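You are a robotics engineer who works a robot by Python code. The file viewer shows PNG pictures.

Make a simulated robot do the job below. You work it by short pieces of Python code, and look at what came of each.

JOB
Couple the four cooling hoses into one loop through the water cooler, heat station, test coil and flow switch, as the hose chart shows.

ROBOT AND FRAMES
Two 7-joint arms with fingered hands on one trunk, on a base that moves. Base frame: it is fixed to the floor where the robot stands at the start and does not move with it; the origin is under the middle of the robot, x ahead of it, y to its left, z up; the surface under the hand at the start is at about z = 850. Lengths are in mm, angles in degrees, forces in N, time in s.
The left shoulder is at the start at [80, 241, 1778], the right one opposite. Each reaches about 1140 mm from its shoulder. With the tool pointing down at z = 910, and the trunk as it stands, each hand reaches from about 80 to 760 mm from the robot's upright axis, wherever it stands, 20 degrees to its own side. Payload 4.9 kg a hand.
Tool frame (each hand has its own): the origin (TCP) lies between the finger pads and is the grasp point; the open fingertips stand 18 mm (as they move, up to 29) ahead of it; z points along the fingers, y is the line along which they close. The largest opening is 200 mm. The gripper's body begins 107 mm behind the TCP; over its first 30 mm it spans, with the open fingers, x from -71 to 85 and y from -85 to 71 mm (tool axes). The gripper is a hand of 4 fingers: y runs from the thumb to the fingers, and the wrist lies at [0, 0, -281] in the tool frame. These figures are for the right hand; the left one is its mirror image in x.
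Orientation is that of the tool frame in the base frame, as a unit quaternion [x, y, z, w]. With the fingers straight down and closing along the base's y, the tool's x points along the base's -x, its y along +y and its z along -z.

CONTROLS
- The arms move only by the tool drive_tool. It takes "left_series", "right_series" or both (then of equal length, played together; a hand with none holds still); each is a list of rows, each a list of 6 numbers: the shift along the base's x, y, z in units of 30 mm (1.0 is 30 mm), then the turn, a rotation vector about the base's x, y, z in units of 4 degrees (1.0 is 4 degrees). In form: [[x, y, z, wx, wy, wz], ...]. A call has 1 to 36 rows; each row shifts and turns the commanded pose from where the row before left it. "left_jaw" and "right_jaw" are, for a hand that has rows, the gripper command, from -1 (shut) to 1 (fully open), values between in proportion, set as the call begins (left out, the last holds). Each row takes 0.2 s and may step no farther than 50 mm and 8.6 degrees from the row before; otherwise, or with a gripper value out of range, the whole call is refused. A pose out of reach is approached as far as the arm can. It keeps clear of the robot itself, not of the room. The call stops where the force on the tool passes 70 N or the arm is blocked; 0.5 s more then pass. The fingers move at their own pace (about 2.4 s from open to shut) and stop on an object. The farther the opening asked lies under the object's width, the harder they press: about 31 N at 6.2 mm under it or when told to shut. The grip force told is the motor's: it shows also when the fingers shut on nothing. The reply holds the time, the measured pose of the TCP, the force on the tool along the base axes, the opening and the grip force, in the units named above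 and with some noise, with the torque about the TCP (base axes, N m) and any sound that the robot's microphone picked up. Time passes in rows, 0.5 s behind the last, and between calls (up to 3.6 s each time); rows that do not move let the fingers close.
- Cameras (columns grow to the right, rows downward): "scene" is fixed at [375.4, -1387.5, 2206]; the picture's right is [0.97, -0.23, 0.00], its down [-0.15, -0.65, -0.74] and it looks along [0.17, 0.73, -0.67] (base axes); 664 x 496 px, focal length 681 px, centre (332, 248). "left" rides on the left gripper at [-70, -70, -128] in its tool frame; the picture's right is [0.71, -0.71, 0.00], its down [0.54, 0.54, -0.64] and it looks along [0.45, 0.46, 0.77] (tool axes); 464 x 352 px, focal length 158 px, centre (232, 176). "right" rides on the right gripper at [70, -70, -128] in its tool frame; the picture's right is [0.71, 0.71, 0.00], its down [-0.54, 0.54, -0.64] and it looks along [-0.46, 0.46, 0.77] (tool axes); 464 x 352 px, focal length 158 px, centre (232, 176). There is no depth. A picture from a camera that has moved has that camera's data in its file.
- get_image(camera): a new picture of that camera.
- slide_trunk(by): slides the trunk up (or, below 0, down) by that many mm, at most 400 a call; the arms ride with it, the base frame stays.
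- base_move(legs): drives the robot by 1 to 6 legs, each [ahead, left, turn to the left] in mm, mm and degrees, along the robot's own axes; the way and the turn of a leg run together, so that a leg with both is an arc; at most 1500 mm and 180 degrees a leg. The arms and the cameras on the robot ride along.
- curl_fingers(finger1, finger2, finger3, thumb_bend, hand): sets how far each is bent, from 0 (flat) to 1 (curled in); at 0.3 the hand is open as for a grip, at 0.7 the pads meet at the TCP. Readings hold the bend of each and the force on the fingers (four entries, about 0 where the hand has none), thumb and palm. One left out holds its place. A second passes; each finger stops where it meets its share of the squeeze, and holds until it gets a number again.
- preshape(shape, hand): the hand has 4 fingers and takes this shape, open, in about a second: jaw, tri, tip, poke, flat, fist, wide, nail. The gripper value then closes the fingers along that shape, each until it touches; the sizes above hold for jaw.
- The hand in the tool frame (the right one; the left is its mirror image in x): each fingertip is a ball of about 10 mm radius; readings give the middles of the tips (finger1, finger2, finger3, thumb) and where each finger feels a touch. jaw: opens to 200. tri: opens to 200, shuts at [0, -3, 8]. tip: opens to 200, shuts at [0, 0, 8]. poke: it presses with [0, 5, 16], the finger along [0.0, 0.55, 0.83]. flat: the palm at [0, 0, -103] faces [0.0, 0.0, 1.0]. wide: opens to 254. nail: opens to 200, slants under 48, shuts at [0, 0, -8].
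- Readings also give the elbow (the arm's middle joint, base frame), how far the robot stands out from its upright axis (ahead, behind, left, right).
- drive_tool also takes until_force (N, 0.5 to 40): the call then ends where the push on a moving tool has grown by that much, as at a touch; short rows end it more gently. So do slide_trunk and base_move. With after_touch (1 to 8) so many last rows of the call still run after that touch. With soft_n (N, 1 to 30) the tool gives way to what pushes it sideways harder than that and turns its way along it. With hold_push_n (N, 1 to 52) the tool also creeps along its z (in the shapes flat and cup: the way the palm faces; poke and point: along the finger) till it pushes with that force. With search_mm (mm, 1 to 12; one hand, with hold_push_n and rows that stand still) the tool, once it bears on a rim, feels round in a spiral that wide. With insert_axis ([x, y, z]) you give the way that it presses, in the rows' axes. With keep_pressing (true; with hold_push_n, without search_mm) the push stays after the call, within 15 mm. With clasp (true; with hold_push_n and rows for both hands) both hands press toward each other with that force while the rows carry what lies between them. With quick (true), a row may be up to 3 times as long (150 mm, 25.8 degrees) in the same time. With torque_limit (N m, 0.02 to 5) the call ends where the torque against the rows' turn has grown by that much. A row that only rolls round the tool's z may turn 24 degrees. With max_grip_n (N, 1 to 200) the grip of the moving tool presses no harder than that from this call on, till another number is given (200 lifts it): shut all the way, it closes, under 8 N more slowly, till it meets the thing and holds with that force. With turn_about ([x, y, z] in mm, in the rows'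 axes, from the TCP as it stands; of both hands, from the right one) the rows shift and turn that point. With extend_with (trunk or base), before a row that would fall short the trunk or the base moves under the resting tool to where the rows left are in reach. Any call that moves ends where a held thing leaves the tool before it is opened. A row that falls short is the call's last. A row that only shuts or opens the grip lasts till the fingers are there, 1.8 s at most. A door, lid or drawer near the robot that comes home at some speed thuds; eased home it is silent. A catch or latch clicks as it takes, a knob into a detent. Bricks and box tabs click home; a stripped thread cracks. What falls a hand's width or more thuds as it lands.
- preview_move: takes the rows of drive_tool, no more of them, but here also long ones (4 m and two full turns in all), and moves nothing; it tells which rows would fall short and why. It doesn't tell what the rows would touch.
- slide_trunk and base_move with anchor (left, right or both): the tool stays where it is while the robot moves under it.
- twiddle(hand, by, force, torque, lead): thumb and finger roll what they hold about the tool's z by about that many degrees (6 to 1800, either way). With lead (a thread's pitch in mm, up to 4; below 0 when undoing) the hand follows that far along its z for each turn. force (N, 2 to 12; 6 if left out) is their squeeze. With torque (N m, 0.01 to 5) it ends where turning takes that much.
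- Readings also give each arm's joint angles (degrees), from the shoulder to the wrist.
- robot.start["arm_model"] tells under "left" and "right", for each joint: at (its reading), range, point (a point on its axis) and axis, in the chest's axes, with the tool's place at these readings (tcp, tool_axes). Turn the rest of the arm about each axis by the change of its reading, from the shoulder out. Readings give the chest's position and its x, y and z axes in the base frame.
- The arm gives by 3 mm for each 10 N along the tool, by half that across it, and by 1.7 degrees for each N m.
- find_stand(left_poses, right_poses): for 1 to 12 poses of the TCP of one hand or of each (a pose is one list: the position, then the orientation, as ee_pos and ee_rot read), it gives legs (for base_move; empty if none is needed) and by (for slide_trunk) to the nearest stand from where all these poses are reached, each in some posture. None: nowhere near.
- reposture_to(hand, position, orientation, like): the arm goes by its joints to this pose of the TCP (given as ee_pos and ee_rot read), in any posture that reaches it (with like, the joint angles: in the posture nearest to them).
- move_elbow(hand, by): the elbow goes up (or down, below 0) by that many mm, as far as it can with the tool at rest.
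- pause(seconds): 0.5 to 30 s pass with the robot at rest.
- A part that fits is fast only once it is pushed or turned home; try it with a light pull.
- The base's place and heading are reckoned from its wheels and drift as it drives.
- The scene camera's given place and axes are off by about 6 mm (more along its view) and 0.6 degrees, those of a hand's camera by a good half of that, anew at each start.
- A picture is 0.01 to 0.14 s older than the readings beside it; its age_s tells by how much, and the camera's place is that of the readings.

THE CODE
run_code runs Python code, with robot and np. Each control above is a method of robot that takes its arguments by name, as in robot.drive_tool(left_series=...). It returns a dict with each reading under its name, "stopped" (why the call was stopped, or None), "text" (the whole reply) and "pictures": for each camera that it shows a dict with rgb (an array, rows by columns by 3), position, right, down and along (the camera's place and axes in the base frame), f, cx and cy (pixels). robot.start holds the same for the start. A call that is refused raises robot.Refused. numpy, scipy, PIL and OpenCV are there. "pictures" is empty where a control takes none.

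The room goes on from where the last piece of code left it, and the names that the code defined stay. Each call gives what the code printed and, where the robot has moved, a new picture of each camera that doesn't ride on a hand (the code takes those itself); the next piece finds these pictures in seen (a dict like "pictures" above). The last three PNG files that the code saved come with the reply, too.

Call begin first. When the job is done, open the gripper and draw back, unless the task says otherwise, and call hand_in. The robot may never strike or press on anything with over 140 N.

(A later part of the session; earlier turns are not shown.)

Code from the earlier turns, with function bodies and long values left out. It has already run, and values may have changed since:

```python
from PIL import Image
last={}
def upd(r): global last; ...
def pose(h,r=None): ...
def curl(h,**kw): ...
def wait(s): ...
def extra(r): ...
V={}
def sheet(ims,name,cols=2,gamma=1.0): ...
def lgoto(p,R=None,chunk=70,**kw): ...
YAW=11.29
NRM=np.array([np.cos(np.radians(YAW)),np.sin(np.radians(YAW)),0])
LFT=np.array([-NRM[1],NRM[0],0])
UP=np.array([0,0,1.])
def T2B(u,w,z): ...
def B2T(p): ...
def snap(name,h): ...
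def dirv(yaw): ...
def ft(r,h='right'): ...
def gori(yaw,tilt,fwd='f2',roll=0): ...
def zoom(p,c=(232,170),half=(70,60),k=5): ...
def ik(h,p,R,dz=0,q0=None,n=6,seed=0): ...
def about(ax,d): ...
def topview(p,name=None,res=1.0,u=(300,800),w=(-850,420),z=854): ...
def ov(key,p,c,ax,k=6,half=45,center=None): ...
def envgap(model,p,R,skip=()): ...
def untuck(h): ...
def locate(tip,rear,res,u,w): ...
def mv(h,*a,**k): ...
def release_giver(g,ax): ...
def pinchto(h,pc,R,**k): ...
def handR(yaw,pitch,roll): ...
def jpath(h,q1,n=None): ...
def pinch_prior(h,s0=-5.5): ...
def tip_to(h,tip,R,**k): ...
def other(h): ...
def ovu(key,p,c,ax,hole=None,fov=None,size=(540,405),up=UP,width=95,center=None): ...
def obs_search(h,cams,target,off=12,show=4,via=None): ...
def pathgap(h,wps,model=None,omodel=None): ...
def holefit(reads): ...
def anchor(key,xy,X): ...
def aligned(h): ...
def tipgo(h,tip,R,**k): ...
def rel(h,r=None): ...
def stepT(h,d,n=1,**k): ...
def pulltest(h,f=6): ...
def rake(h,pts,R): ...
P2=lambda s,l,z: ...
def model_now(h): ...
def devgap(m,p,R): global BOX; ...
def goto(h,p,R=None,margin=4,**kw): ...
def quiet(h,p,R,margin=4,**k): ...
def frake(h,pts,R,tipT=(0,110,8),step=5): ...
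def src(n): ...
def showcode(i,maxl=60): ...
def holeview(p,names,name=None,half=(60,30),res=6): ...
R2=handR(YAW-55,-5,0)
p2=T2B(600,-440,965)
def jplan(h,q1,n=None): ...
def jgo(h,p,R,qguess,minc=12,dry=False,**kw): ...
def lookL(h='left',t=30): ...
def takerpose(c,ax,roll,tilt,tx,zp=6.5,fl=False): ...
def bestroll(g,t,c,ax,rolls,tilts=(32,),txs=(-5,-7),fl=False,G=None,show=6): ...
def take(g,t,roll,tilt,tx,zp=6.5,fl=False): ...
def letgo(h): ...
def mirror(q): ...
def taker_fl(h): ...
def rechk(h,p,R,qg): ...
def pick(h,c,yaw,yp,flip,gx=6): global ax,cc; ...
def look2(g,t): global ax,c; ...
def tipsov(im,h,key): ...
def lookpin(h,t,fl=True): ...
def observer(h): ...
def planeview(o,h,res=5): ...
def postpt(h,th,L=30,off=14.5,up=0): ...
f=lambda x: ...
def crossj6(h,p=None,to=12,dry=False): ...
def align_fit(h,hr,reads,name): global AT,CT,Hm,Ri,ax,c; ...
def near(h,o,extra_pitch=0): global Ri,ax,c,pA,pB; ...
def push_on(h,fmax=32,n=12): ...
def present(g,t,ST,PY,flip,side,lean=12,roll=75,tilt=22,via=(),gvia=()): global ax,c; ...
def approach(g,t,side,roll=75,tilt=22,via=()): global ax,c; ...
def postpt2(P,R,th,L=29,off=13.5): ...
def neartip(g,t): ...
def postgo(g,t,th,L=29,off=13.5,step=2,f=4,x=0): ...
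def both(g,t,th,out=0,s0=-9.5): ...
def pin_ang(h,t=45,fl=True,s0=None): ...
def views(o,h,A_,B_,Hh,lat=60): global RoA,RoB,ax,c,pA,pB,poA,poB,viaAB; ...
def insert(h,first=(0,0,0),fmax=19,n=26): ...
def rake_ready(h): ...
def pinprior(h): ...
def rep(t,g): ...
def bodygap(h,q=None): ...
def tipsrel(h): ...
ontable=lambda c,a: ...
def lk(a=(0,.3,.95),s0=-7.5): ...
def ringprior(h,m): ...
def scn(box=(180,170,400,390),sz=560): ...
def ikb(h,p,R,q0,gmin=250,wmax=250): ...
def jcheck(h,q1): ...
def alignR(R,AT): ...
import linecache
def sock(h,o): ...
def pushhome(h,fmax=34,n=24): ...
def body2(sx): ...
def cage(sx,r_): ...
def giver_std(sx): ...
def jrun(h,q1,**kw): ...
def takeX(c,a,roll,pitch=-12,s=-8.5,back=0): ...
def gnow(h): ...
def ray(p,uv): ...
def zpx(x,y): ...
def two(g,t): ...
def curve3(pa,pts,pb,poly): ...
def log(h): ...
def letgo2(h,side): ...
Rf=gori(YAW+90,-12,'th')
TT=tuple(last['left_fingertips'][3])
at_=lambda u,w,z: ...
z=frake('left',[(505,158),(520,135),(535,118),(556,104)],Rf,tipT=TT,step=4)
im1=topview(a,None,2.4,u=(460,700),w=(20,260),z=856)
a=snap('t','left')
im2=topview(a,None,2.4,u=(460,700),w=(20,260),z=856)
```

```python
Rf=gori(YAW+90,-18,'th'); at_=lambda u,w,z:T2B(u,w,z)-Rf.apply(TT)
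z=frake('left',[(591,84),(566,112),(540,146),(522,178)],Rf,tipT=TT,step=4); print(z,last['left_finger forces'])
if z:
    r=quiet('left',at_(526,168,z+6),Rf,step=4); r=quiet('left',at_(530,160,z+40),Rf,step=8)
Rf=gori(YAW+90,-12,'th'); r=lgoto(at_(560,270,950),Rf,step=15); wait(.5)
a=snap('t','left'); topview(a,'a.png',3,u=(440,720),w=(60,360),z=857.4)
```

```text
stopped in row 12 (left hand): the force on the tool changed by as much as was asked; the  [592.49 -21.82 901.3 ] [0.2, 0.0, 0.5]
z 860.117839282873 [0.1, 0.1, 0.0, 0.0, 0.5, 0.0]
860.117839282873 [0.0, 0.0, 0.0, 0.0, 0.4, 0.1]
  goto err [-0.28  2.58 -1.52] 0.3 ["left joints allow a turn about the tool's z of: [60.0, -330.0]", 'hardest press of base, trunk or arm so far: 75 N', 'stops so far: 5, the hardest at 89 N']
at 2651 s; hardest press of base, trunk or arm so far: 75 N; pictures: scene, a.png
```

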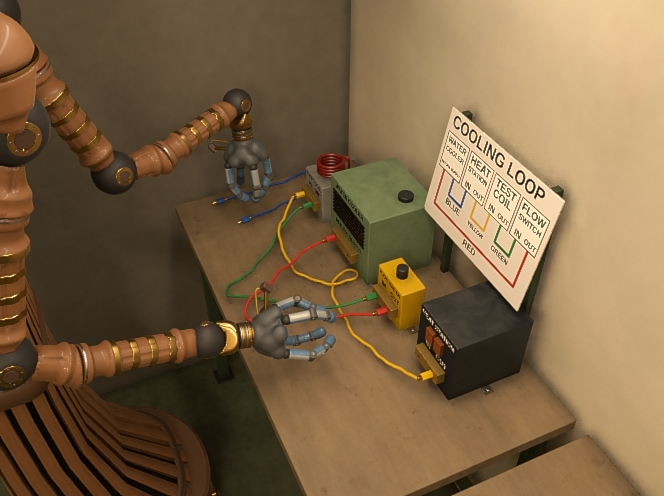

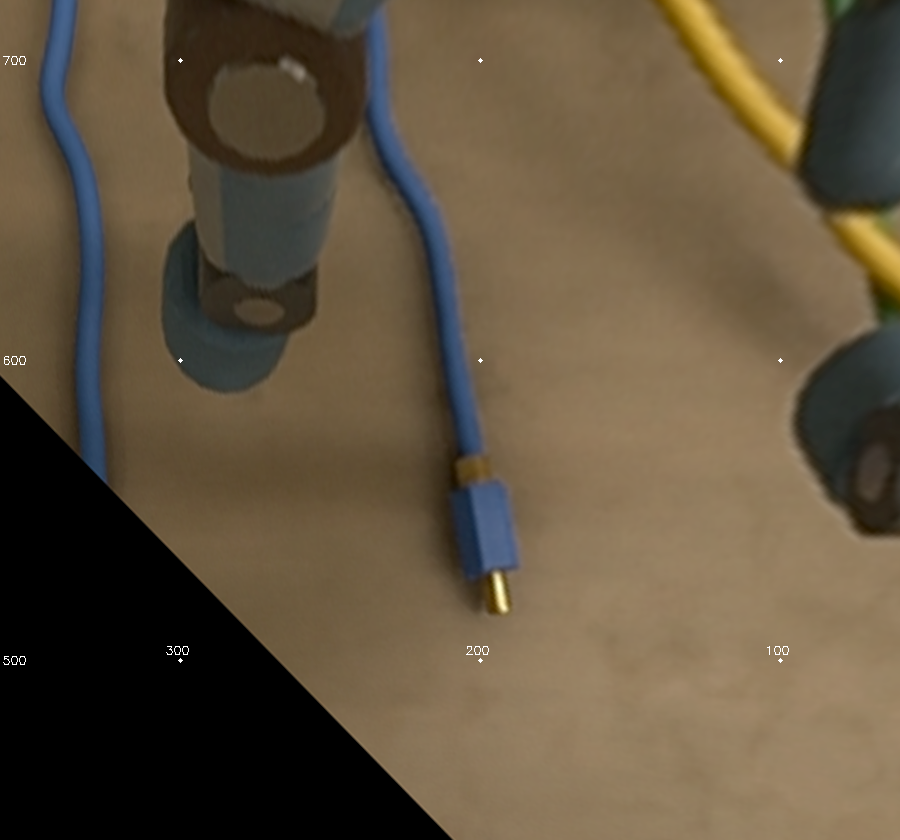

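```python
c,yaw=locate((499,612),(472,456),3,(440,720),(60,360))
Rd=gori(yaw,-6,'th')
r=lgoto(T2B(540,150,990),gori(YAW+140,-6,'th'),step=20)
curl('left',finger1=0.625,finger3=0.625,finger2=0.42,thumb_bend=0.0); ft(wait(2.5),'left')
pd=c-7*dirv(yaw)+UP*2-Rd.apply([0,0,8])
print(envgap(model_now('left'),pd,Rd),[np.round(B2T(pd+Rd.apply(t)),1) for t in last['left_fingertips']],ik('left',pd,Rd,q0=last['left_joint angles'])[0][:4])
r=lgoto(pd+UP*70,Rd,step=15,fine=True); r=goto('left',pd+UP*32,Rd,step=8,fine=True); wait(.5); print(r['left_joint angles'],B2T(r['left_elbow']))
a=snap('t','left'); sheet([tipsov(ov('T',a,c,dirv(yaw)),'left','T'),topview(a,None,4,u=(490,590),w=(135,270),z=857.4)],'a.png',2)
```

```text
plug [543.72 198.47 857.4 ] yaw -158.9 len 52.8
  goto err [ 0.81 -2.86 -2.5 ] 0.1 ["left joints allow a turn about the tool's z of: [90.0, -320.0]", 'hardest press of base, trunk or arm so far: 75 N', 'stops so far: 5, the hardest at 89 N']
  bend [0.62, 0.42, 0.62, 0.11] tips [[-29.4, -0.2, 8.4], [0.2, 79.0, 9.8], [29.3, 0.1, 7.0], [0.7, -150.4, -18.5]] F [0.1, 0.0, 0.0, 0.1, 0.0, 0.0] ft [1.0, 0.1, 1.0] z 989.4
(-1.6, 5, 11) [array([555.5, 170.7, 859. ]), array([628.2, 213.3, 865.9]), array([545.6, 228.5, 860.4]), array([400.4, 174.4, 870. ])] (0.0, 37.0, array([-31.,  14.,  57.,  76., -11., -78., -13.]), array([ 143.,   45., 1229.]))
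[-39.3, 14.9, 65.9, 82.7, -12.1, -83.1, -14.9] [ 139.13   36.98 1230.5 ]
at 2667 s; hardest press of base, trunk or arm so far: 75 N; pictures: scene, a.png
```

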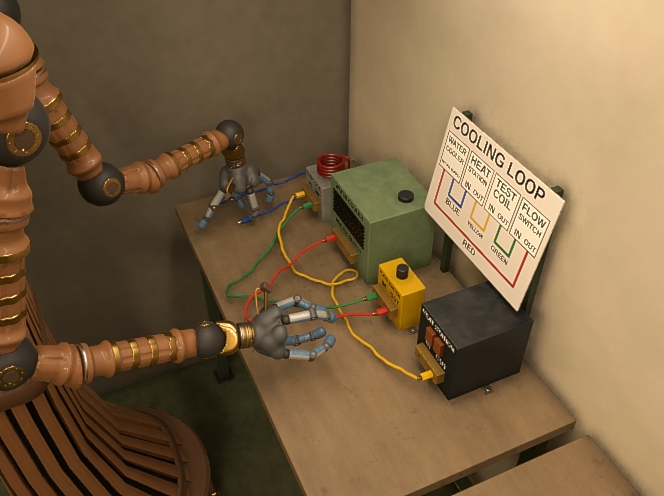

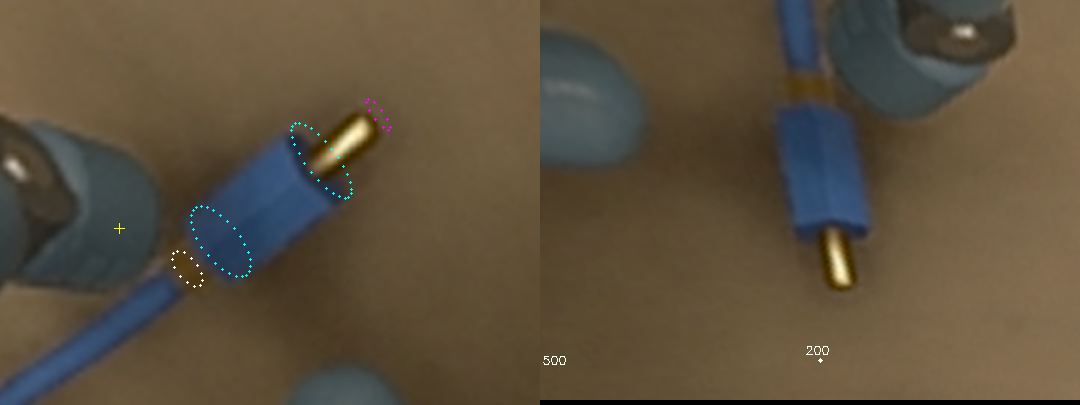

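```python
Rd=gori(yaw,-8.5,'th'); pd=c-6.5*dirv(yaw)+UP*2-Rd.apply([0,0,8])
r=goto('left',pd+UP*14,Rd,step=4,fine=True,until_force=3)
r=quiet('left',pd-UP*6,Rd,step=1,until_force=2.5); ft(r,'left'); print(r.get('left_touch')); P,R=pose('left'); print(B2T(P+R.apply([0,0,8])),B2T(c-6.5*dirv(yaw)))
curl('left',finger1=0.66,finger3=0.66); r=curl('left',finger1=0.76,finger3=0.76); r=wait(.5); ft(r,'left'); print(r.get('left_touch'))
im1=tipsov(ov('T',snap('t','left'),c,dirv(yaw)),'left','T')
P,R=pose('left'); r=quiet('left',P+UP*20,R,step=3); r=wait(1); ft(r,'left'); print(r.get('left_touch'))
sheet([im1,tipsov(ov('T',snap('t','left'),c+UP*20,dirv(yaw)),'left','T')],'a.png',2)
```

```text
stopped in row 13 (left hand): the force on the tool changed by as much as was asked; the  [548.94 200.31 869.7 ] [-1.0, -0.8, 0.0]
  bend [0.62, 0.42, 0.62, 0.11] tips [[-29.5, 1.2, 7.5], [-0.2, 79.2, 7.7], [29.3, 0.1, 7.0], [0.7, -150.4, -18.5]] F [0.0, 0.1, 0.0, 0.1, 0.0, 0.0] ft [-1.0, -0.8, 0.0] z 869.7
None
[550.12 200.51 861.79] [550.13 199.57 857.4 ]
  bend [0.71, 0.42, 0.7, 0.11] tips [[-10.8, 0.4, 5.7], [-0.2, 79.2, 7.7], [10.5, 0.8, 5.1], [0.7, -150.4, -18.5]] F [6.1, 0.0, 5.8, 0.0, 0.0, 0.0] ft [-0.2, -0.3, 2.6] z 870.9
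[[-5.9, -0.3, 8.9], None, [6.7, 0.4, 9.4], None]
  bend [0.71, 0.42, 0.7, 0.11] tips [[-10.8, 0.4, 5.7], [-0.2, 79.2, 7.7], [11.3, -0.2, 5.9], [0.7, -150.4, -18.5]] F [4.5, 0.0, 5.0, 0.1, 0.0, 0.0] ft [-0.2, 0.0, -0.3] z 889.5
[[-6.1, -0.3, 9.2], None, [6.7, 1.0, 11.4], None]
at 2678 s; hardest press of base, trunk or arm so far: 75 N; pictures: scene, a.png
```

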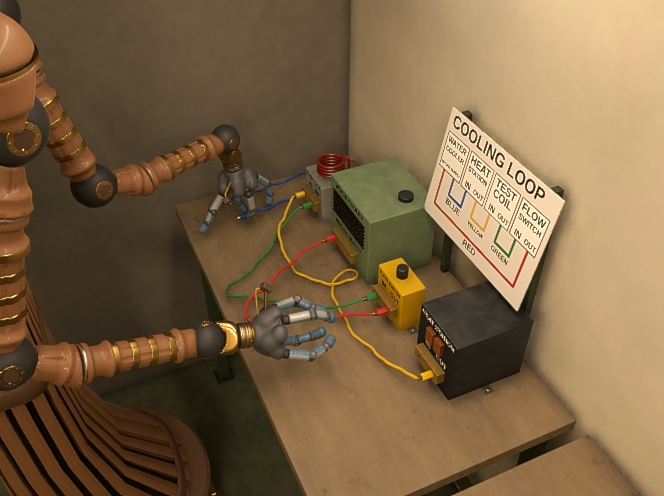

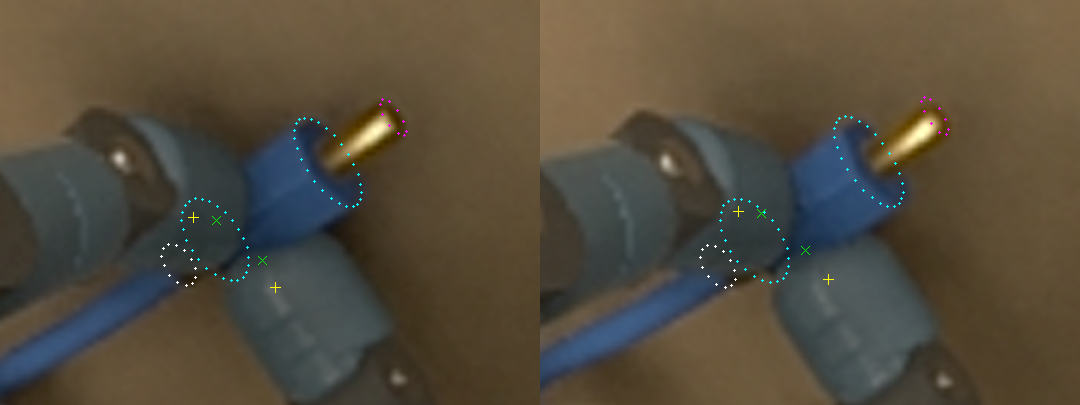

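```python
P,R=pose('left'); r=quiet('left',P-UP*19,R,step=3)
curl('left',finger1=0.635,finger3=0.635); wait(.5)
for i in range(7):
    r=stepT('left',(0,0,-1.3),2); r=wait(.5); print(round(r['left_ee_pos'][2],1),r['left_mean force'],r['left_finger forces'],r['left_fingertips'][0],r['left_fingertips'][2])
    if r['left_mean force'][2]>7: break
im1=tipsov(ov('T',snap('t','left'),c,dirv(yaw)),'left','T')
curl('left',finger1=0.67,finger3=0.67); ft(last,'left'); r=curl('left',finger1=0.76,finger3=0.76); r=wait(.5); ft(r,'left'); print(r.get('left_touch'))
sheet([im1,tipsov(ov('T',snap('t','left'),c,dirv(yaw)),'left','T')],'a.png',2)
```

```text
870.2 [-0.31, 0.45, -0.03] [0.1, 0.1, 0.0, 0.1, 0.0, 0.0] [-27.0, 0.3, 8.3] [28.0, -0.8, 8.3]
870.2 [-1.24, 1.19, 4.06] [2.4, 0.1, 0.2, 0.1, 0.0, 0.0] [-27.6, -0.4, 8.3] [26.6, -0.1, 8.1]
870.7 [-0.17, 0.68, 0.78] [0.0, 0.1, 0.7, 0.1, 0.0, 0.0] [-28.5, -0.6, 7.6] [26.6, -0.1, 8.1]
869.6 [-0.69, -0.93, 5.3] [2.4, 0.1, 3.3, 0.0, 0.0, 0.1] [-26.8, -0.2, 8.9] [27.2, 0.2, 9.3]
871.4 [-0.36, 0.02, 0.84] [0.2, 0.1, 0.5, 0.0, 0.1, 0.0] [-27.2, 0.3, 8.0] [23.6, 1.0, 8.6]
870.3 [0.02, 0.53, 4.67] [1.6, 0.1, 2.8, 0.1, 0.0, 0.0] [-27.2, 0.3, 8.0] [26.0, 0.2, 8.4]
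869.1 [0.34, 0.7, 6.73] [2.1, 0.1, 4.6, 0.1, 0.0, 0.0] [-27.2, 0.3, 8.0] [26.1, 0.4, 8.1]
  bend [0.67, 0.42, 0.67, 0.11] tips [[-17.7, -0.8, 8.7], [-0.2, 79.2, 7.7], [17.2, -0.1, 7.6], [0.7, -150.4, -18.5]] F [3.2, 0.0, 3.9, 0.0, 0.0, 0.1] ft [0.1, 0.9, 6.0] z 869.0
  bend [0.68, 0.42, 0.7, 0.11] tips [[-15.2, -1.1, 7.6], [-0.2, 79.2, 7.7], [14.1, -0.2, 5.9], [0.7, -150.4, -18.5]] F [6.7, 0.0, 5.0, 0.0, 0.0, 0.1] ft [0.2, -1.2, 5.5] z 868.3
[[-11.2, -3.3, 12.0], None, [8.6, 0.1, 9.0], None]
at 2693 s; hardest press of base, trunk or arm so far: 75 N; pictures: scene, a.png
```

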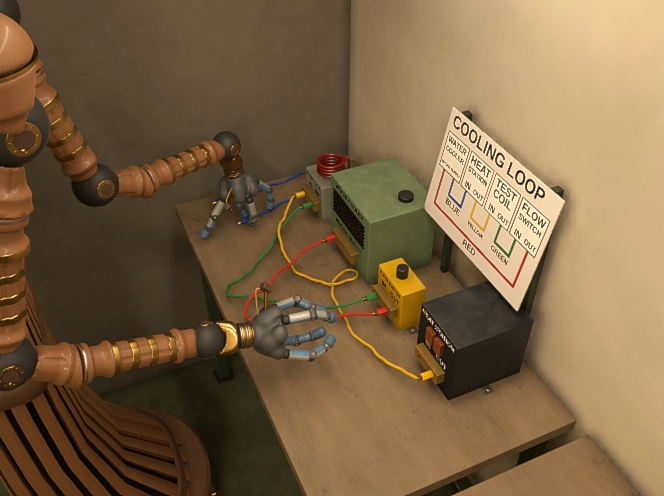

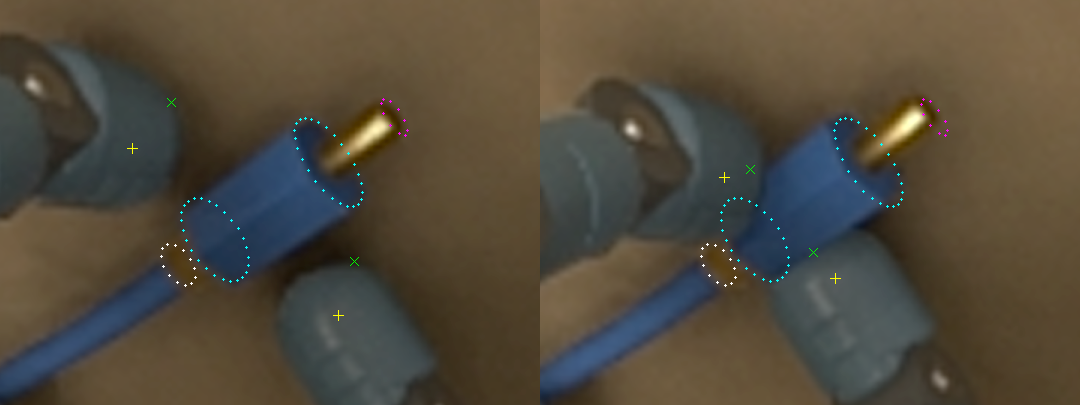

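```python
P,R=pose('left'); r=quiet('left',P+UP*24,R,step=3); r=wait(1); ft(r,'left'); print(r.get('left_touch'))
r=wait(3); ft(r,'left'); print(r.get('left_touch'))
P2,_=pose('left')
sheet([tipsov(ov('T',snap('t','left'),c+P2-P,dirv(yaw)),'left','T'),zoom(V['t'],(232,150),(135,101),2)],'a.png',2)
```

```text
bend [0.68, 0.42, 0.71, 0.11] tips [[-15.6, -1.8, 7.2], [-0.2, 79.2, 7.7], [9.4, -1.1, 4.1], [0.7, -150.4, -18.5]] F [3.8, 0.0, 4.1, 0.0, 0.0, 0.1] ft [0.5, -0.6, 0.3] z 891.3
[[-9.3, -1.8, 9.5], None, [5.7, 1.2, 13.4], None]
  bend [0.68, 0.42, 0.71, 0.11] tips [[-15.6, -1.8, 7.2], [-0.2, 79.2, 7.7], [9.4, -1.1, 4.1], [0.7, -150.4, -18.5]] F [3.8, 0.0, 4.2, 0.0, 0.0, 0.1] ft [-0.2, -0.4, -0.6] z 891.2
[[-9.1, -2.6, 10.2], None, [6.4, 1.7, 14.2], None]
at 2699 s; hardest press of base, trunk or arm so far: 75 N; pictures: scene, a.png
```

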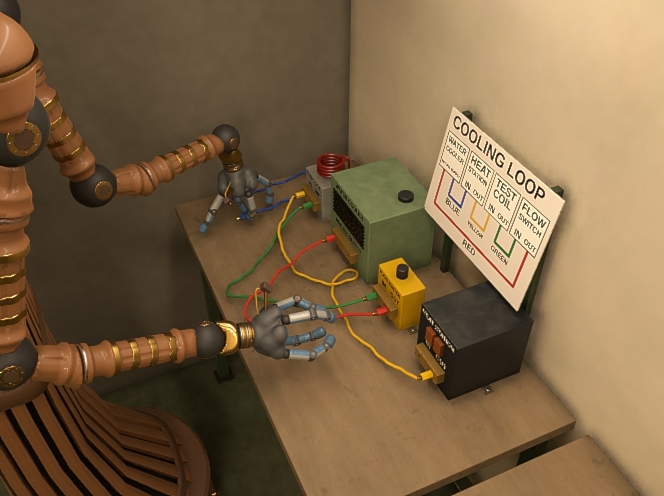

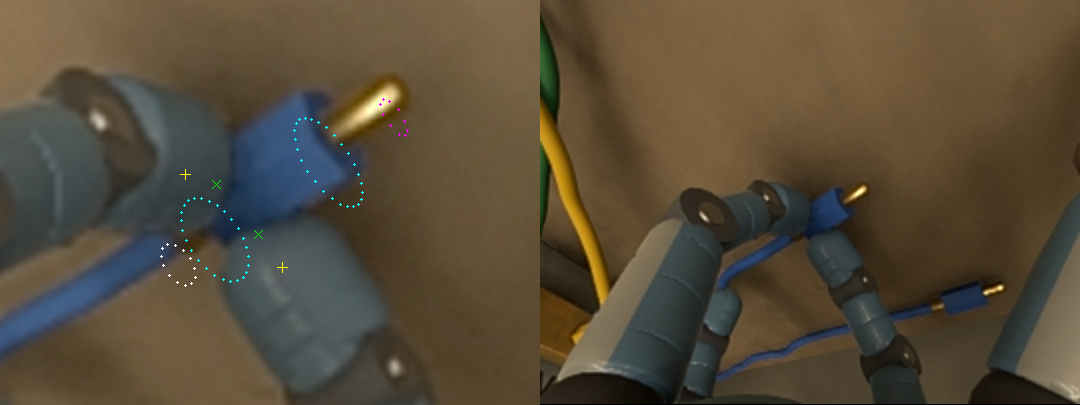

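```python
P,R=pose('left'); r=quiet('left',P-UP*8,R,step=3)
Rd=gori(YAW+182,-10,'th')
ims=[]
for u_,w_ in ((470,195),(390,195)):
    r=quiet('left',T2B(u_,w_,875)-Rd.apply([0,0,8]),Rd,step=6); ft(r,'left'); print(r.get('left_touch'))
    if min(r['left_finger forces'][0],r['left_finger forces'][2])<1.5: break
print(r['left_joint angles'],bodygap('left'),B2T(r['left_elbow']))
a=snap('t','left'); topview(a,'a.png',2.2,u=(300,720),w=(60,400),z=850)
```

```text
bend [0.68, 0.42, 0.71, 0.11] tips [[-15.6, -1.8, 7.2], [-0.2, 79.2, 7.7], [9.4, -1.1, 4.1], [0.7, -150.4, -18.5]] F [3.8, 0.1, 4.1, 0.0, 0.0, 0.1] ft [0.8, 0.7, -0.5] z 884.3
[[-8.9, -1.6, 9.9], None, [6.2, 1.9, 14.5], None]
  bend [0.68, 0.42, 0.71, 0.11] tips [[-15.6, -1.8, 7.2], [-0.2, 79.2, 7.7], [9.4, -1.1, 4.1], [0.7, -150.4, -18.5]] F [3.8, 0.0, 4.2, 0.0, 0.0, 0.0] ft [-0.2, -0.5, 0.5] z 884.1
[[-9.1, -2.6, 10.0], None, [5.5, 0.9, 13.3], None]
[-46.9, -24.4, 43.0, 103.1, 14.7, -74.6, 8.7] (371, array([ -12.,  372., -419.]), array([ 395.,  348., -493.])) [ -71.64  226.   1237.  ]
at 2707 s; hardest press of base, trunk or arm so far: 75 N; pictures: scene, a.png
```

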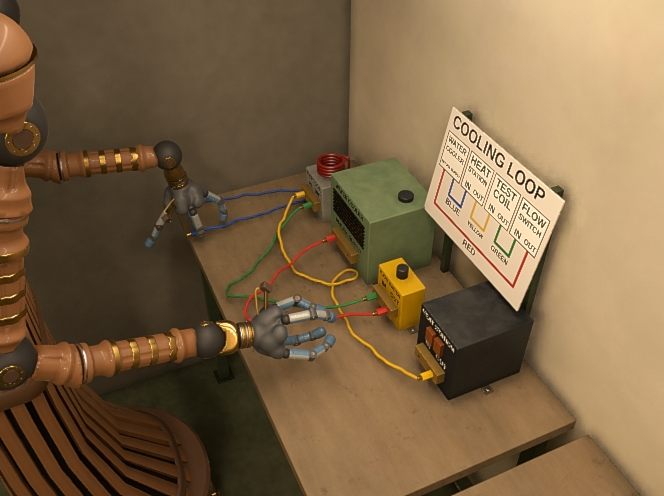

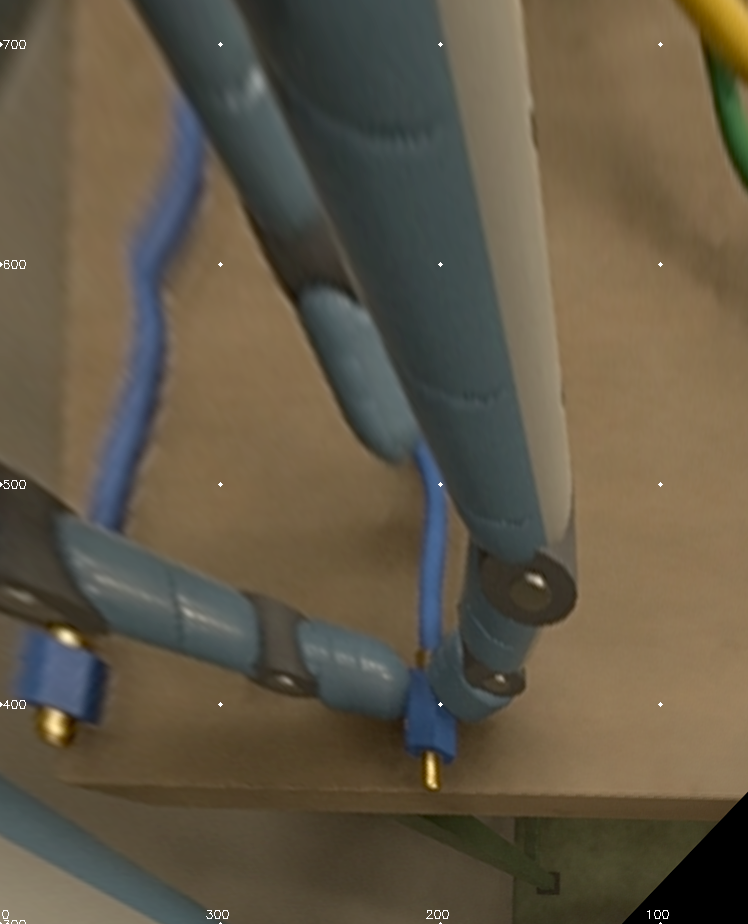

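```python
s=snap('s','scene'); Image.fromarray(np.asarray(s['rgb'])).crop((130,140,350,280)).resize((1100,700),Image.BICUBIC).save('a.png')
Image.fromarray(zoom(a,(232,176),(232,176),2)).save('b.png')
topview(a,'c.png',3,u=(330,560),w=(150,420),z=857.4)
```

```text
at 2707 s; hardest press of base, trunk or arm so far: 75 N; pictures: a.png, b.png, c.png
```

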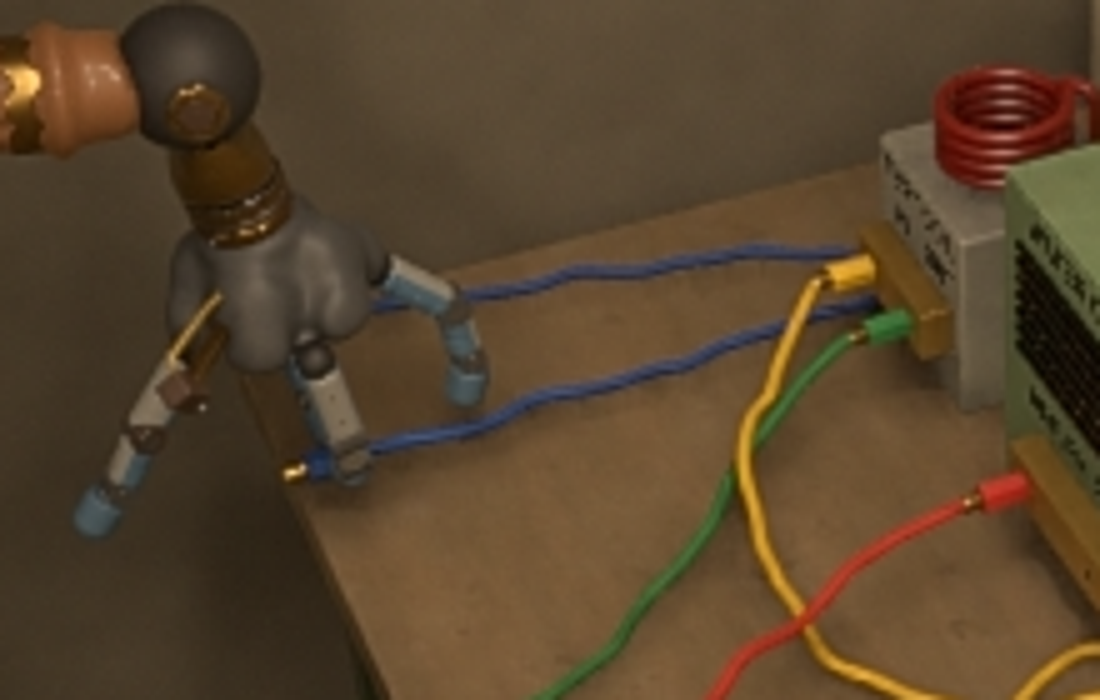

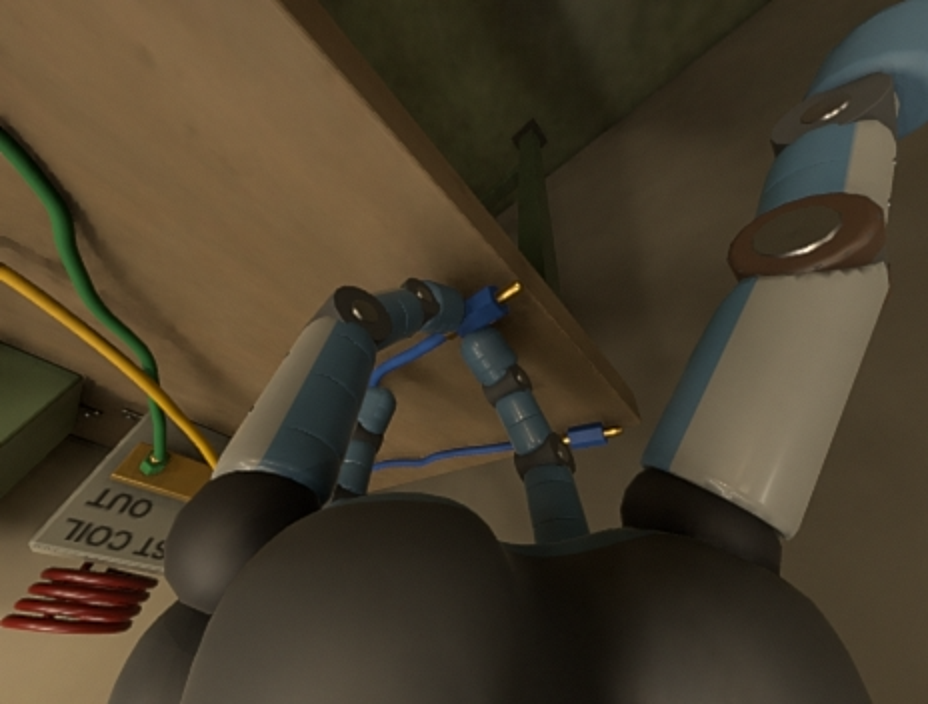

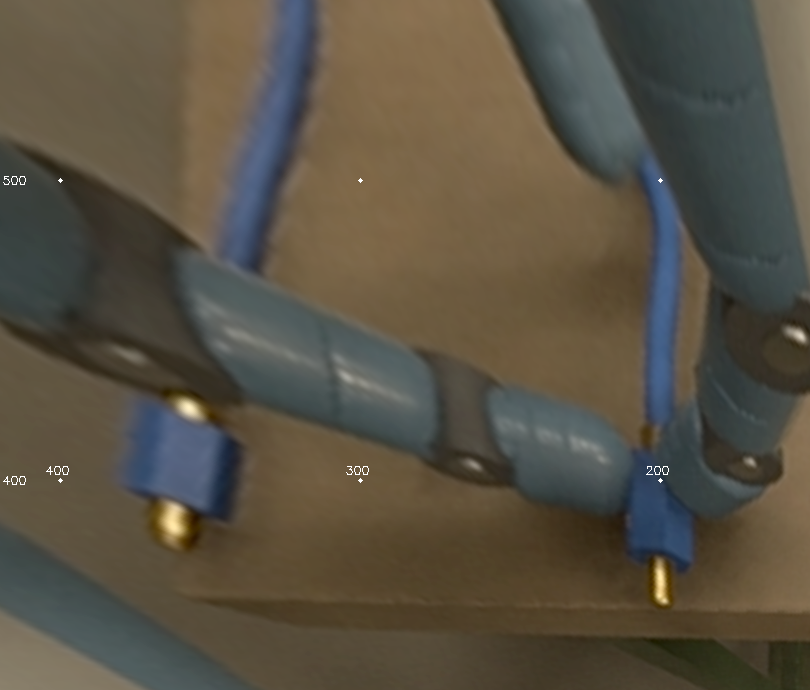

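```python
P,R=pose('left'); r=quiet('left',P-UP*12,R,step=2,until_force=3)
curl('left',finger1=0.63,finger3=0.63); r=quiet('left',P+UP*50,R,step=8)
r=lgoto(T2B(480,130,990),gori(YAW+150,-8,'th'),step=20)
curl('left',finger1=0.66,finger3=0.66,finger2=0.66,thumb_bend=0.3); ft(wait(2),'left')
TT=tuple(last['left_fingertips'][3]); Rf=gori(YAW+110,-12,'th'); at_=lambda u,w,z:T2B(u,w,z)-Rf.apply(TT)
r=lgoto(at_(470,330,950),Rf,step=15); wait(.5); print(r['left_joint angles'],B2T(r['left_elbow']),envgap(model_now('left'),at_(470,362,880),Rf))
a=snap('t','left'); topview(a,'a.png',2.6,u=(330,680),w=(130,440),z=854)
```

```text
stopped in row 6 (left hand): the force on the tool changed by as much as was asked; the c [388.67 195.9  873.  ] [0.1, -0.8, 0.0]
  bend [0.66, 0.66, 0.66, 0.31] tips [[-19.6, -0.3, 8.0], [0.6, 19.0, 8.0], [19.7, 0.3, 8.2], [-0.2, -115.5, 7.1]] F [0.0, 0.0, 0.1, 0.0, 0.0, 0.1] ft [0.5, -0.1, -0.7] z 990.2
[-34.5, 15.1, 69.7, 94.7, -2.2, -102.7, -103.1] [ 143.01   47.73 1225.  ] (19.0, 11, 11)
at 2722 s; hardest press of base, trunk or arm so far: 75 N; pictures: scene, a.png
```

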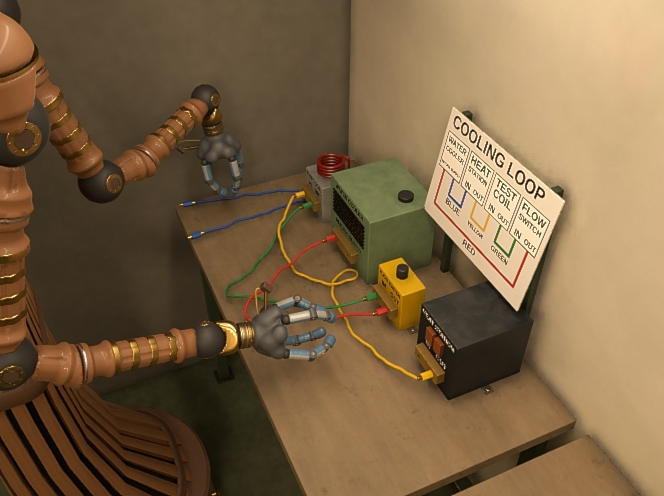

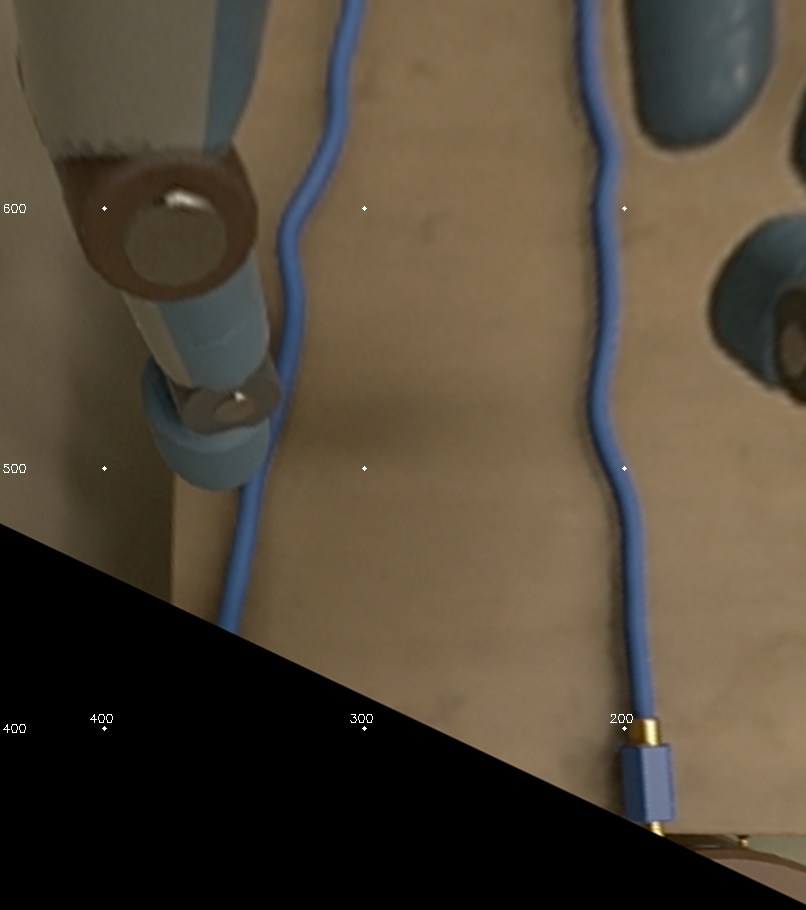

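```python
z=frake('left',[(487,362),(478,330),(470,300)],Rf,tipT=TT,step=4); print(z,last['left_finger forces'])
if z:
    r=quiet('left',at_(472,312,z+4),Rf,step=4); r=quiet('left',at_(472,315,z+50),Rf,step=8)
Rf2=gori(YAW+150,-12,'th'); r=lgoto(T2B(470,230,975),Rf2,step=15); wait(.5)
a=snap('t','left'); topview(a,'a.png',2.6,u=(330,680),w=(130,440),z=857.4)
```

```text
stopped in row 13 (left hand): the force on the tool changed by as much as was asked; the  [524.74 257.86 888.2 ] [-0.9, 0.3, 1.6]
z 858.4413517453389 [0.0, 0.0, 0.0, 0.0, 1.4, 0.1]
858.4413517453389 [0.0, 0.0, 0.1, 0.1, 1.0, 0.1]
at 2740 s; hardest press of base, trunk or arm so far: 75 N; pictures: scene, a.png
```

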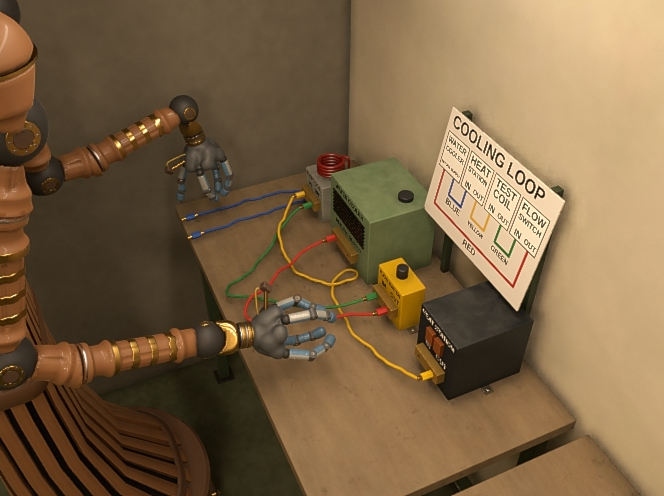

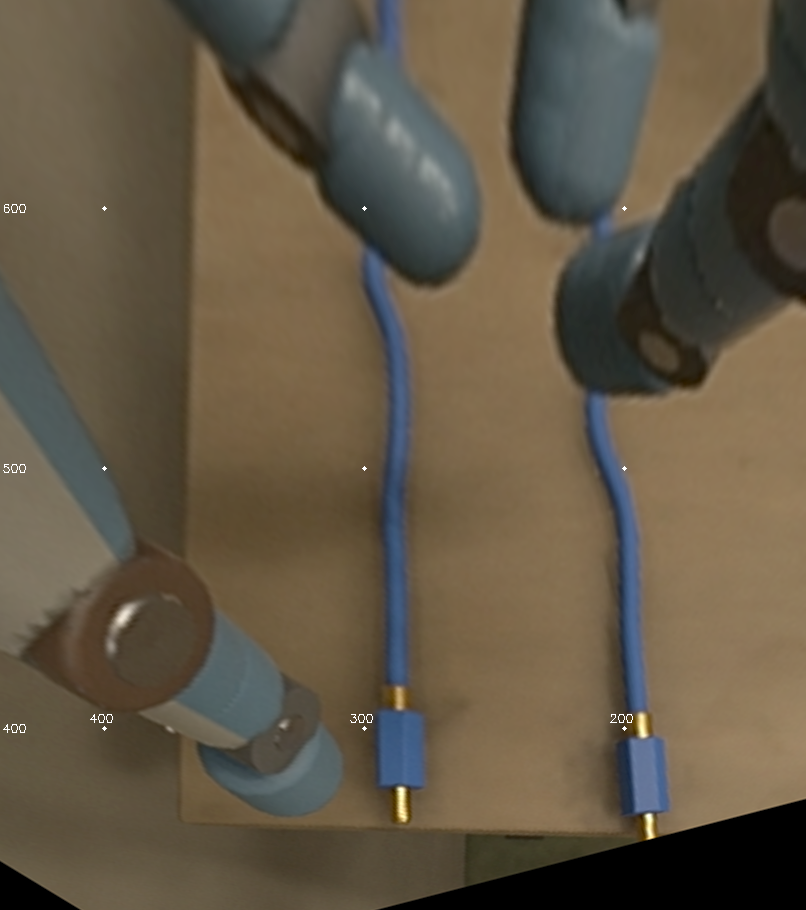

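```python
for i in range(140,198):
    t=''.join(linecache.getlines('code%d'%i))
    if 'pinchto(' in t: showcode(i,12)
```

```text
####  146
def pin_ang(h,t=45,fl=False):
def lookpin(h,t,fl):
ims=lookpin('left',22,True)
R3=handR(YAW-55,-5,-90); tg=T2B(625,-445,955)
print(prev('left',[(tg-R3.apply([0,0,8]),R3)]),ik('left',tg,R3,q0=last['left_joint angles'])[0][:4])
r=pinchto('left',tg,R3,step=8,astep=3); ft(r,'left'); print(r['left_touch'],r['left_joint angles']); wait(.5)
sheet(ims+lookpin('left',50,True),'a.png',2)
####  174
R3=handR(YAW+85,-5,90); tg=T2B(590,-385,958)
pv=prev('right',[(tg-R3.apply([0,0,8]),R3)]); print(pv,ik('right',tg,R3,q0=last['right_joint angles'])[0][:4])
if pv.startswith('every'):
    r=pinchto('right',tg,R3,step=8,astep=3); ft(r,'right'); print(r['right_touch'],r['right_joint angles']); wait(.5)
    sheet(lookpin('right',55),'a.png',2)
at 2740 s; hardest press of base, trunk or arm so far: 75 N; pictures: none, as the robot has not moved
```

```python
c,yaw=locate((650,850),(641,712),2.6,(330,680),(130,440))
a_=dirv(yaw); c=T2B(680-712/2.6,440-641/2.6,857.4)+24.5*a_; print(B2T(c))
r=lgoto(T2B(440,170,985),gori(yaw-10,-8,'th'),step=15)
curl('left',finger1=0.625,finger3=0.625,finger2=0.42,thumb_bend=0.2); ft(wait(2),'left')
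Rd=gori(yaw,-9,'th'); pd=c-6*a_+UP*4-Rd.apply([0,0,8])
r=lgoto(pd+UP*35,Rd,step=12,fine=True); wait(.5); print(r['left_joint angles'],B2T(r['left_elbow']),bodygap('left')[0])
a=snap('t','left'); sheet([tipsov(ov('T',a,c,a_),'left','T'),topview(a,None,4,u=(330,430),w=(125,260),z=857.4)],'a.png',2)
```

```text
plug [381.36 191.84 857.4 ] yaw -165.0 len 53.2
[381.71 191.87 857.4 ]
  bend [0.62, 0.42, 0.62, 0.31] tips [[-29.6, 0.1, 7.8], [0.0, 79.2, 7.7], [29.3, -0.3, 7.6], [0.3, -131.8, -2.6]] F [0.1, 0.0, 0.0, 0.0, 0.0, 0.1] ft [-0.4, -0.1, 0.9] z 984.1
[-42.5, -22.6, 41.6, 106.0, 13.7, -79.8, 8.3] [ -70.79  208.8  1231.6 ] 355
at 2750 s; hardest press of base, trunk or arm so far: 75 N; pictures: scene, a.png
```

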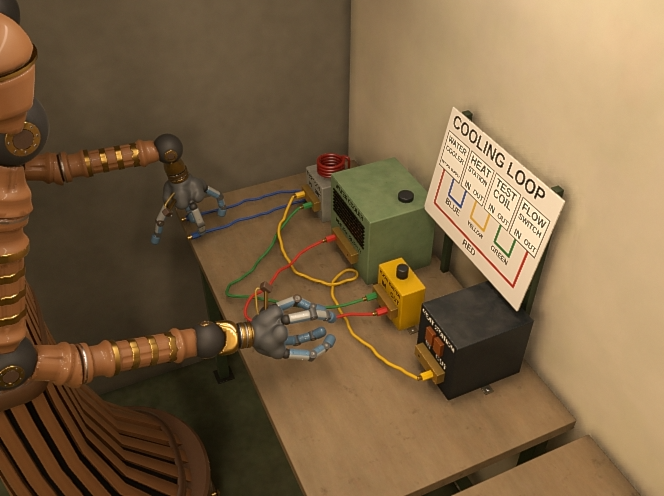

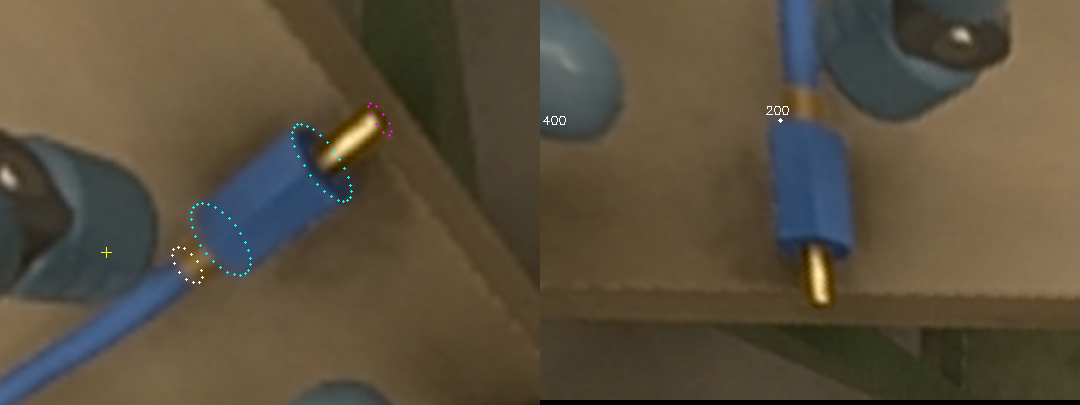

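```python
r=goto('left',pd+UP*10,Rd,step=5,until_force=3)
r=quiet('left',pd-UP*5,Rd,step=1,until_force=3.5); ft(r,'left')
curl('left',finger1=0.66,finger3=0.66); r=curl('left',finger1=0.73,finger3=0.73); ft(r,'left'); print(r.get('left_touch'))
P,R=pose('left'); r=quiet('left',P+UP*3,R,step=1.5); r=quiet('left',P+UP*3-NRM*40.5,R,step=3); ft(r,'left'); print(r.get('left_touch'))
r=quiet('left',P-UP*2-NRM*40.5,R,step=1.5)
curl('left',finger1=0.69,finger3=0.69); curl('left',finger1=0.625,finger3=0.625); wait(1)
c2=c-NRM*40.5-UP*4; a2=about(LFT,-5).apply(a_); print(B2T(a2))
V['t0']=snap('t','left')
Rr=handR(YAW+55,-25,135); 
A=obs_search('right',[c2+T2B(20,-230,60),c2+T2B(60,-230,90),c2+T2B(-20,-240,40)],c2,show=6)
for x in A[:6]:
    o=ik('right',x[6],x[7],q0=last['right_joint angles'])[0]; print(o[:3],bodygap('right',o[2])[0])
sheet([tipsov(ov('T',V['t0'],c2,a2),'left','T'),zoom(V['t0'],(232,150),(135,101),2)],'a.png',2)
```

```text
stopped in row 12 (left hand): the force on the tool changed by as much as was asked; the  [386.69 191.09 870.3 ] [-1.0, -1.1, 2.8]
  bend [0.62, 0.42, 0.62, 0.31] tips [[-28.8, -0.5, 9.7], [0.0, 79.2, 7.7], [31.0, -0.3, 7.5], [0.3, -131.8, -2.6]] F [1.8, 0.0, 0.0, 0.0, 0.0, 0.0] ft [-1.0, -1.1, 2.8] z 870.3
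  bend [0.66, 0.42, 0.68, 0.31] tips [[-18.5, 0.0, 9.8], [0.0, 79.2, 7.7], [12.8, 0.0, 9.0], [0.3, -131.8, -2.6]] F [7.5, 0.1, 5.8, 0.1, 0.1, 0.0] ft [-0.9, 1.1, 5.7] z 871.1
[[-13.2, -1.9, 15.6], None, [6.6, 0.2, 12.6], None]
  bend [0.67, 0.42, 0.71, 0.31] tips [[-14.7, -0.7, 9.1], [0.0, 79.2, 7.7], [8.5, 0.7, 6.8], [0.3, -131.8, -2.6]] F [1.9, 0.0, 1.8, 0.1, 0.1, 0.1] ft [0.3, 0.8, 0.7] z 874.7
[[-8.1, 0.3, 12.8], None, [2.2, 0.4, 12.3], None]
[-0.99 -0.07 -0.09]
884 (True, array([361.21, -38.13, 913.4 ]), 90, 16.7, 26.0) [279.01  96.74 878.22]
884 (True, array([321.21, -48.13, 893.4 ]), 90, 34.0, 41.7) [263.17 100.86 868.57]
839 (True, array([401.21, -38.13, 943.4 ]), 240, 20.9, 32.6) [425.88 119.95 919.24]
(0.1, 56.0, array([ 26., -10., -53.,  62.,  90., -51., 102.])) 183
(0.0, 47.0, array([ 43., -19., -54.,  56.,  92., -55.,  85.])) 124
(4.3, 10.0, array([ -33.,   40.,   30.,   12.,   44.,  -75., -102.])) 361
at 2766 s; hardest press of base, trunk or arm so far: 75 N; pictures: scene, a.png
```

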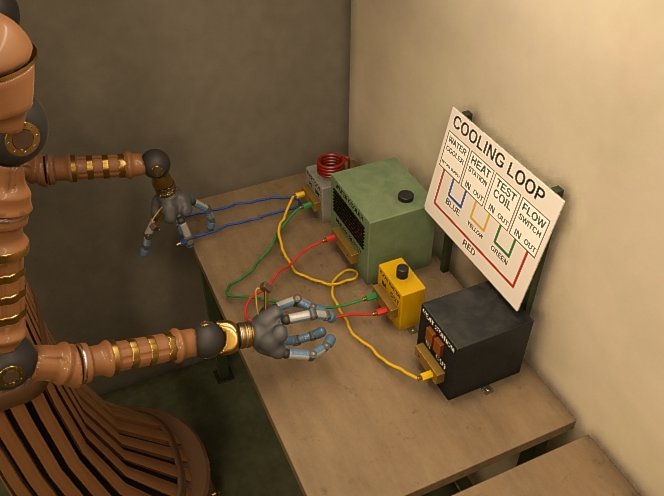

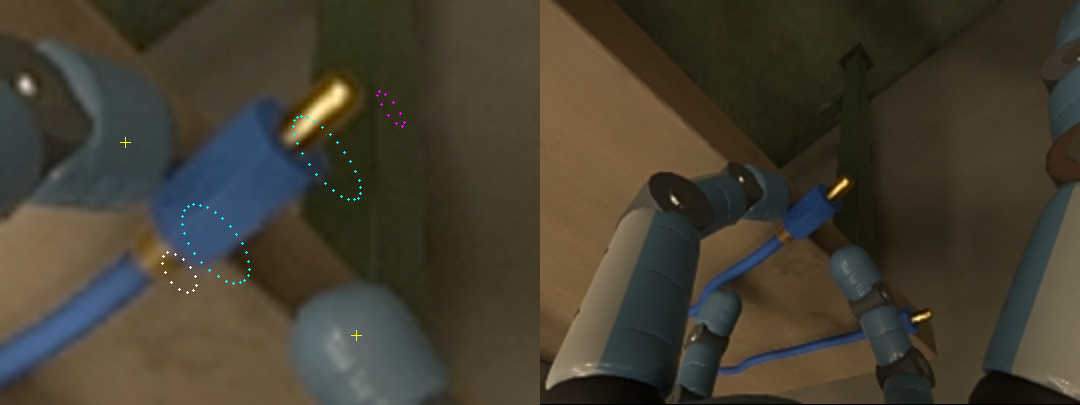

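```python
P,R=pose('left'); r=quiet('left',P+UP*45,R,step=6)
R1=gori(yaw-45,-9,'th'); p1=P+UP*50+LFT*25+NRM*10
print(envgap(model_now('left'),p1,R1))
r=lgoto(p1,R1,step=10); wait(.5); V['t1']=snap('t','left'); print(B2T(V['t0']['position']),B2T(V['t1']['position']),B2T(r['left_elbow']))
R2=gori(yaw+20,-9,'th'); p2=P+UP*50-LFT*10
r=lgoto(p2,R2,step=10); wait(.5); V['t2']=snap('t','left'); print(B2T(V['t2']['position']),B2T(r['left_elbow']))
sheet([ov('T0',V['t0'],c2,a2),ov('T1',V['t1'],c2,a2),ov('T2',V['t2'],c2,a2),topview(V['t1'],None,4,u=(300,400),w=(125,260),z=849.4)],'a.png',2)
```

```text
(49.9, 2, 11)
Traceback (most recent call last):
  File "code355", line 4, in <module>
    r=lgoto(p1,R1,step=10); wait(.5); V['t1']=snap('t','left'); print(B2T(V['t0']['position']),B2T(V['t1']['position']),B2T(r['left_elbow']))
  File "code15", line 16, in lgoto
    if wall_gap(r['left_elbow'])<110: raise RuntimeError('elbow near wall %s'%r['left_elbow'])
                                      ^^^^^^^^^^^^^^^^^^^^^^^^^^^^^^^^^^^^^^^^^^^^^^^^^^^^^^^^
RuntimeError: elbow near wall [-140.0, 286.7, 1273.0]
at 2771 s; hardest press of base, trunk or arm so far: 75 N; pictures: scene
```

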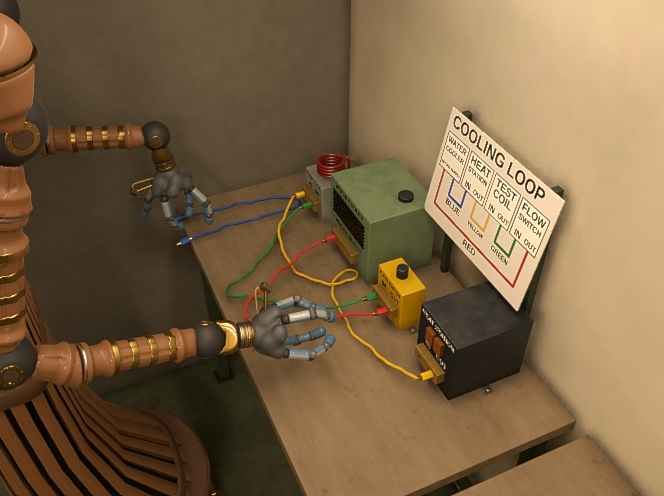

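```python
print(extra(last),B2T(last['left_elbow']))
r=upd(robot.move_elbow(hand='left',by=-45)); print(r['stopped'],r['left_joint angles'],B2T(r['left_elbow']),bodygap('left')[0])
r=lgoto(p1,R1,step=10); wait(.5); V['t1']=snap('t','left'); print(B2T(V['t0']['position']),B2T(V['t1']['position']),B2T(r['left_elbow']))
R2=gori(yaw+20,-9,'th'); p2=P+UP*50-LFT*10
r=lgoto(p2,R2,step=10); wait(.5); V['t2']=snap('t','left'); print(B2T(V['t2']['position']),B2T(r['left_elbow']))
sheet([ov('T0',V['t0'],c2,a2),ov('T1',V['t1'],c2,a2),ov('T2',V['t2'],c2,a2),topview(V['t1'],None,4,u=(300,400),w=(125,260),z=849.4)],'a.png',2)
```

```text
["left joints allow a turn about the tool's z of: [180.0, -230.0]", 'hardest press of base, trunk or arm so far: 75 N', 'stops so far: 5, the hardest at 89 N'] [ -81.16  308.56 1273.  ]
None [-38.1, -24.4, 45.0, 107.9, 23.4, -83.8, -44.2] [ -88.29  215.15 1233.5 ] 360
[261.46 113.29 986.  ] [ 240.06  222.18 1036.01] [ -90.58  215.91 1239.7 ]
[ 294.15   79.45 1036.11] [-109.29  151.32 1225.8 ]
at 2779 s; hardest press of base, trunk or arm so far: 75 N; pictures: scene, a.png
```

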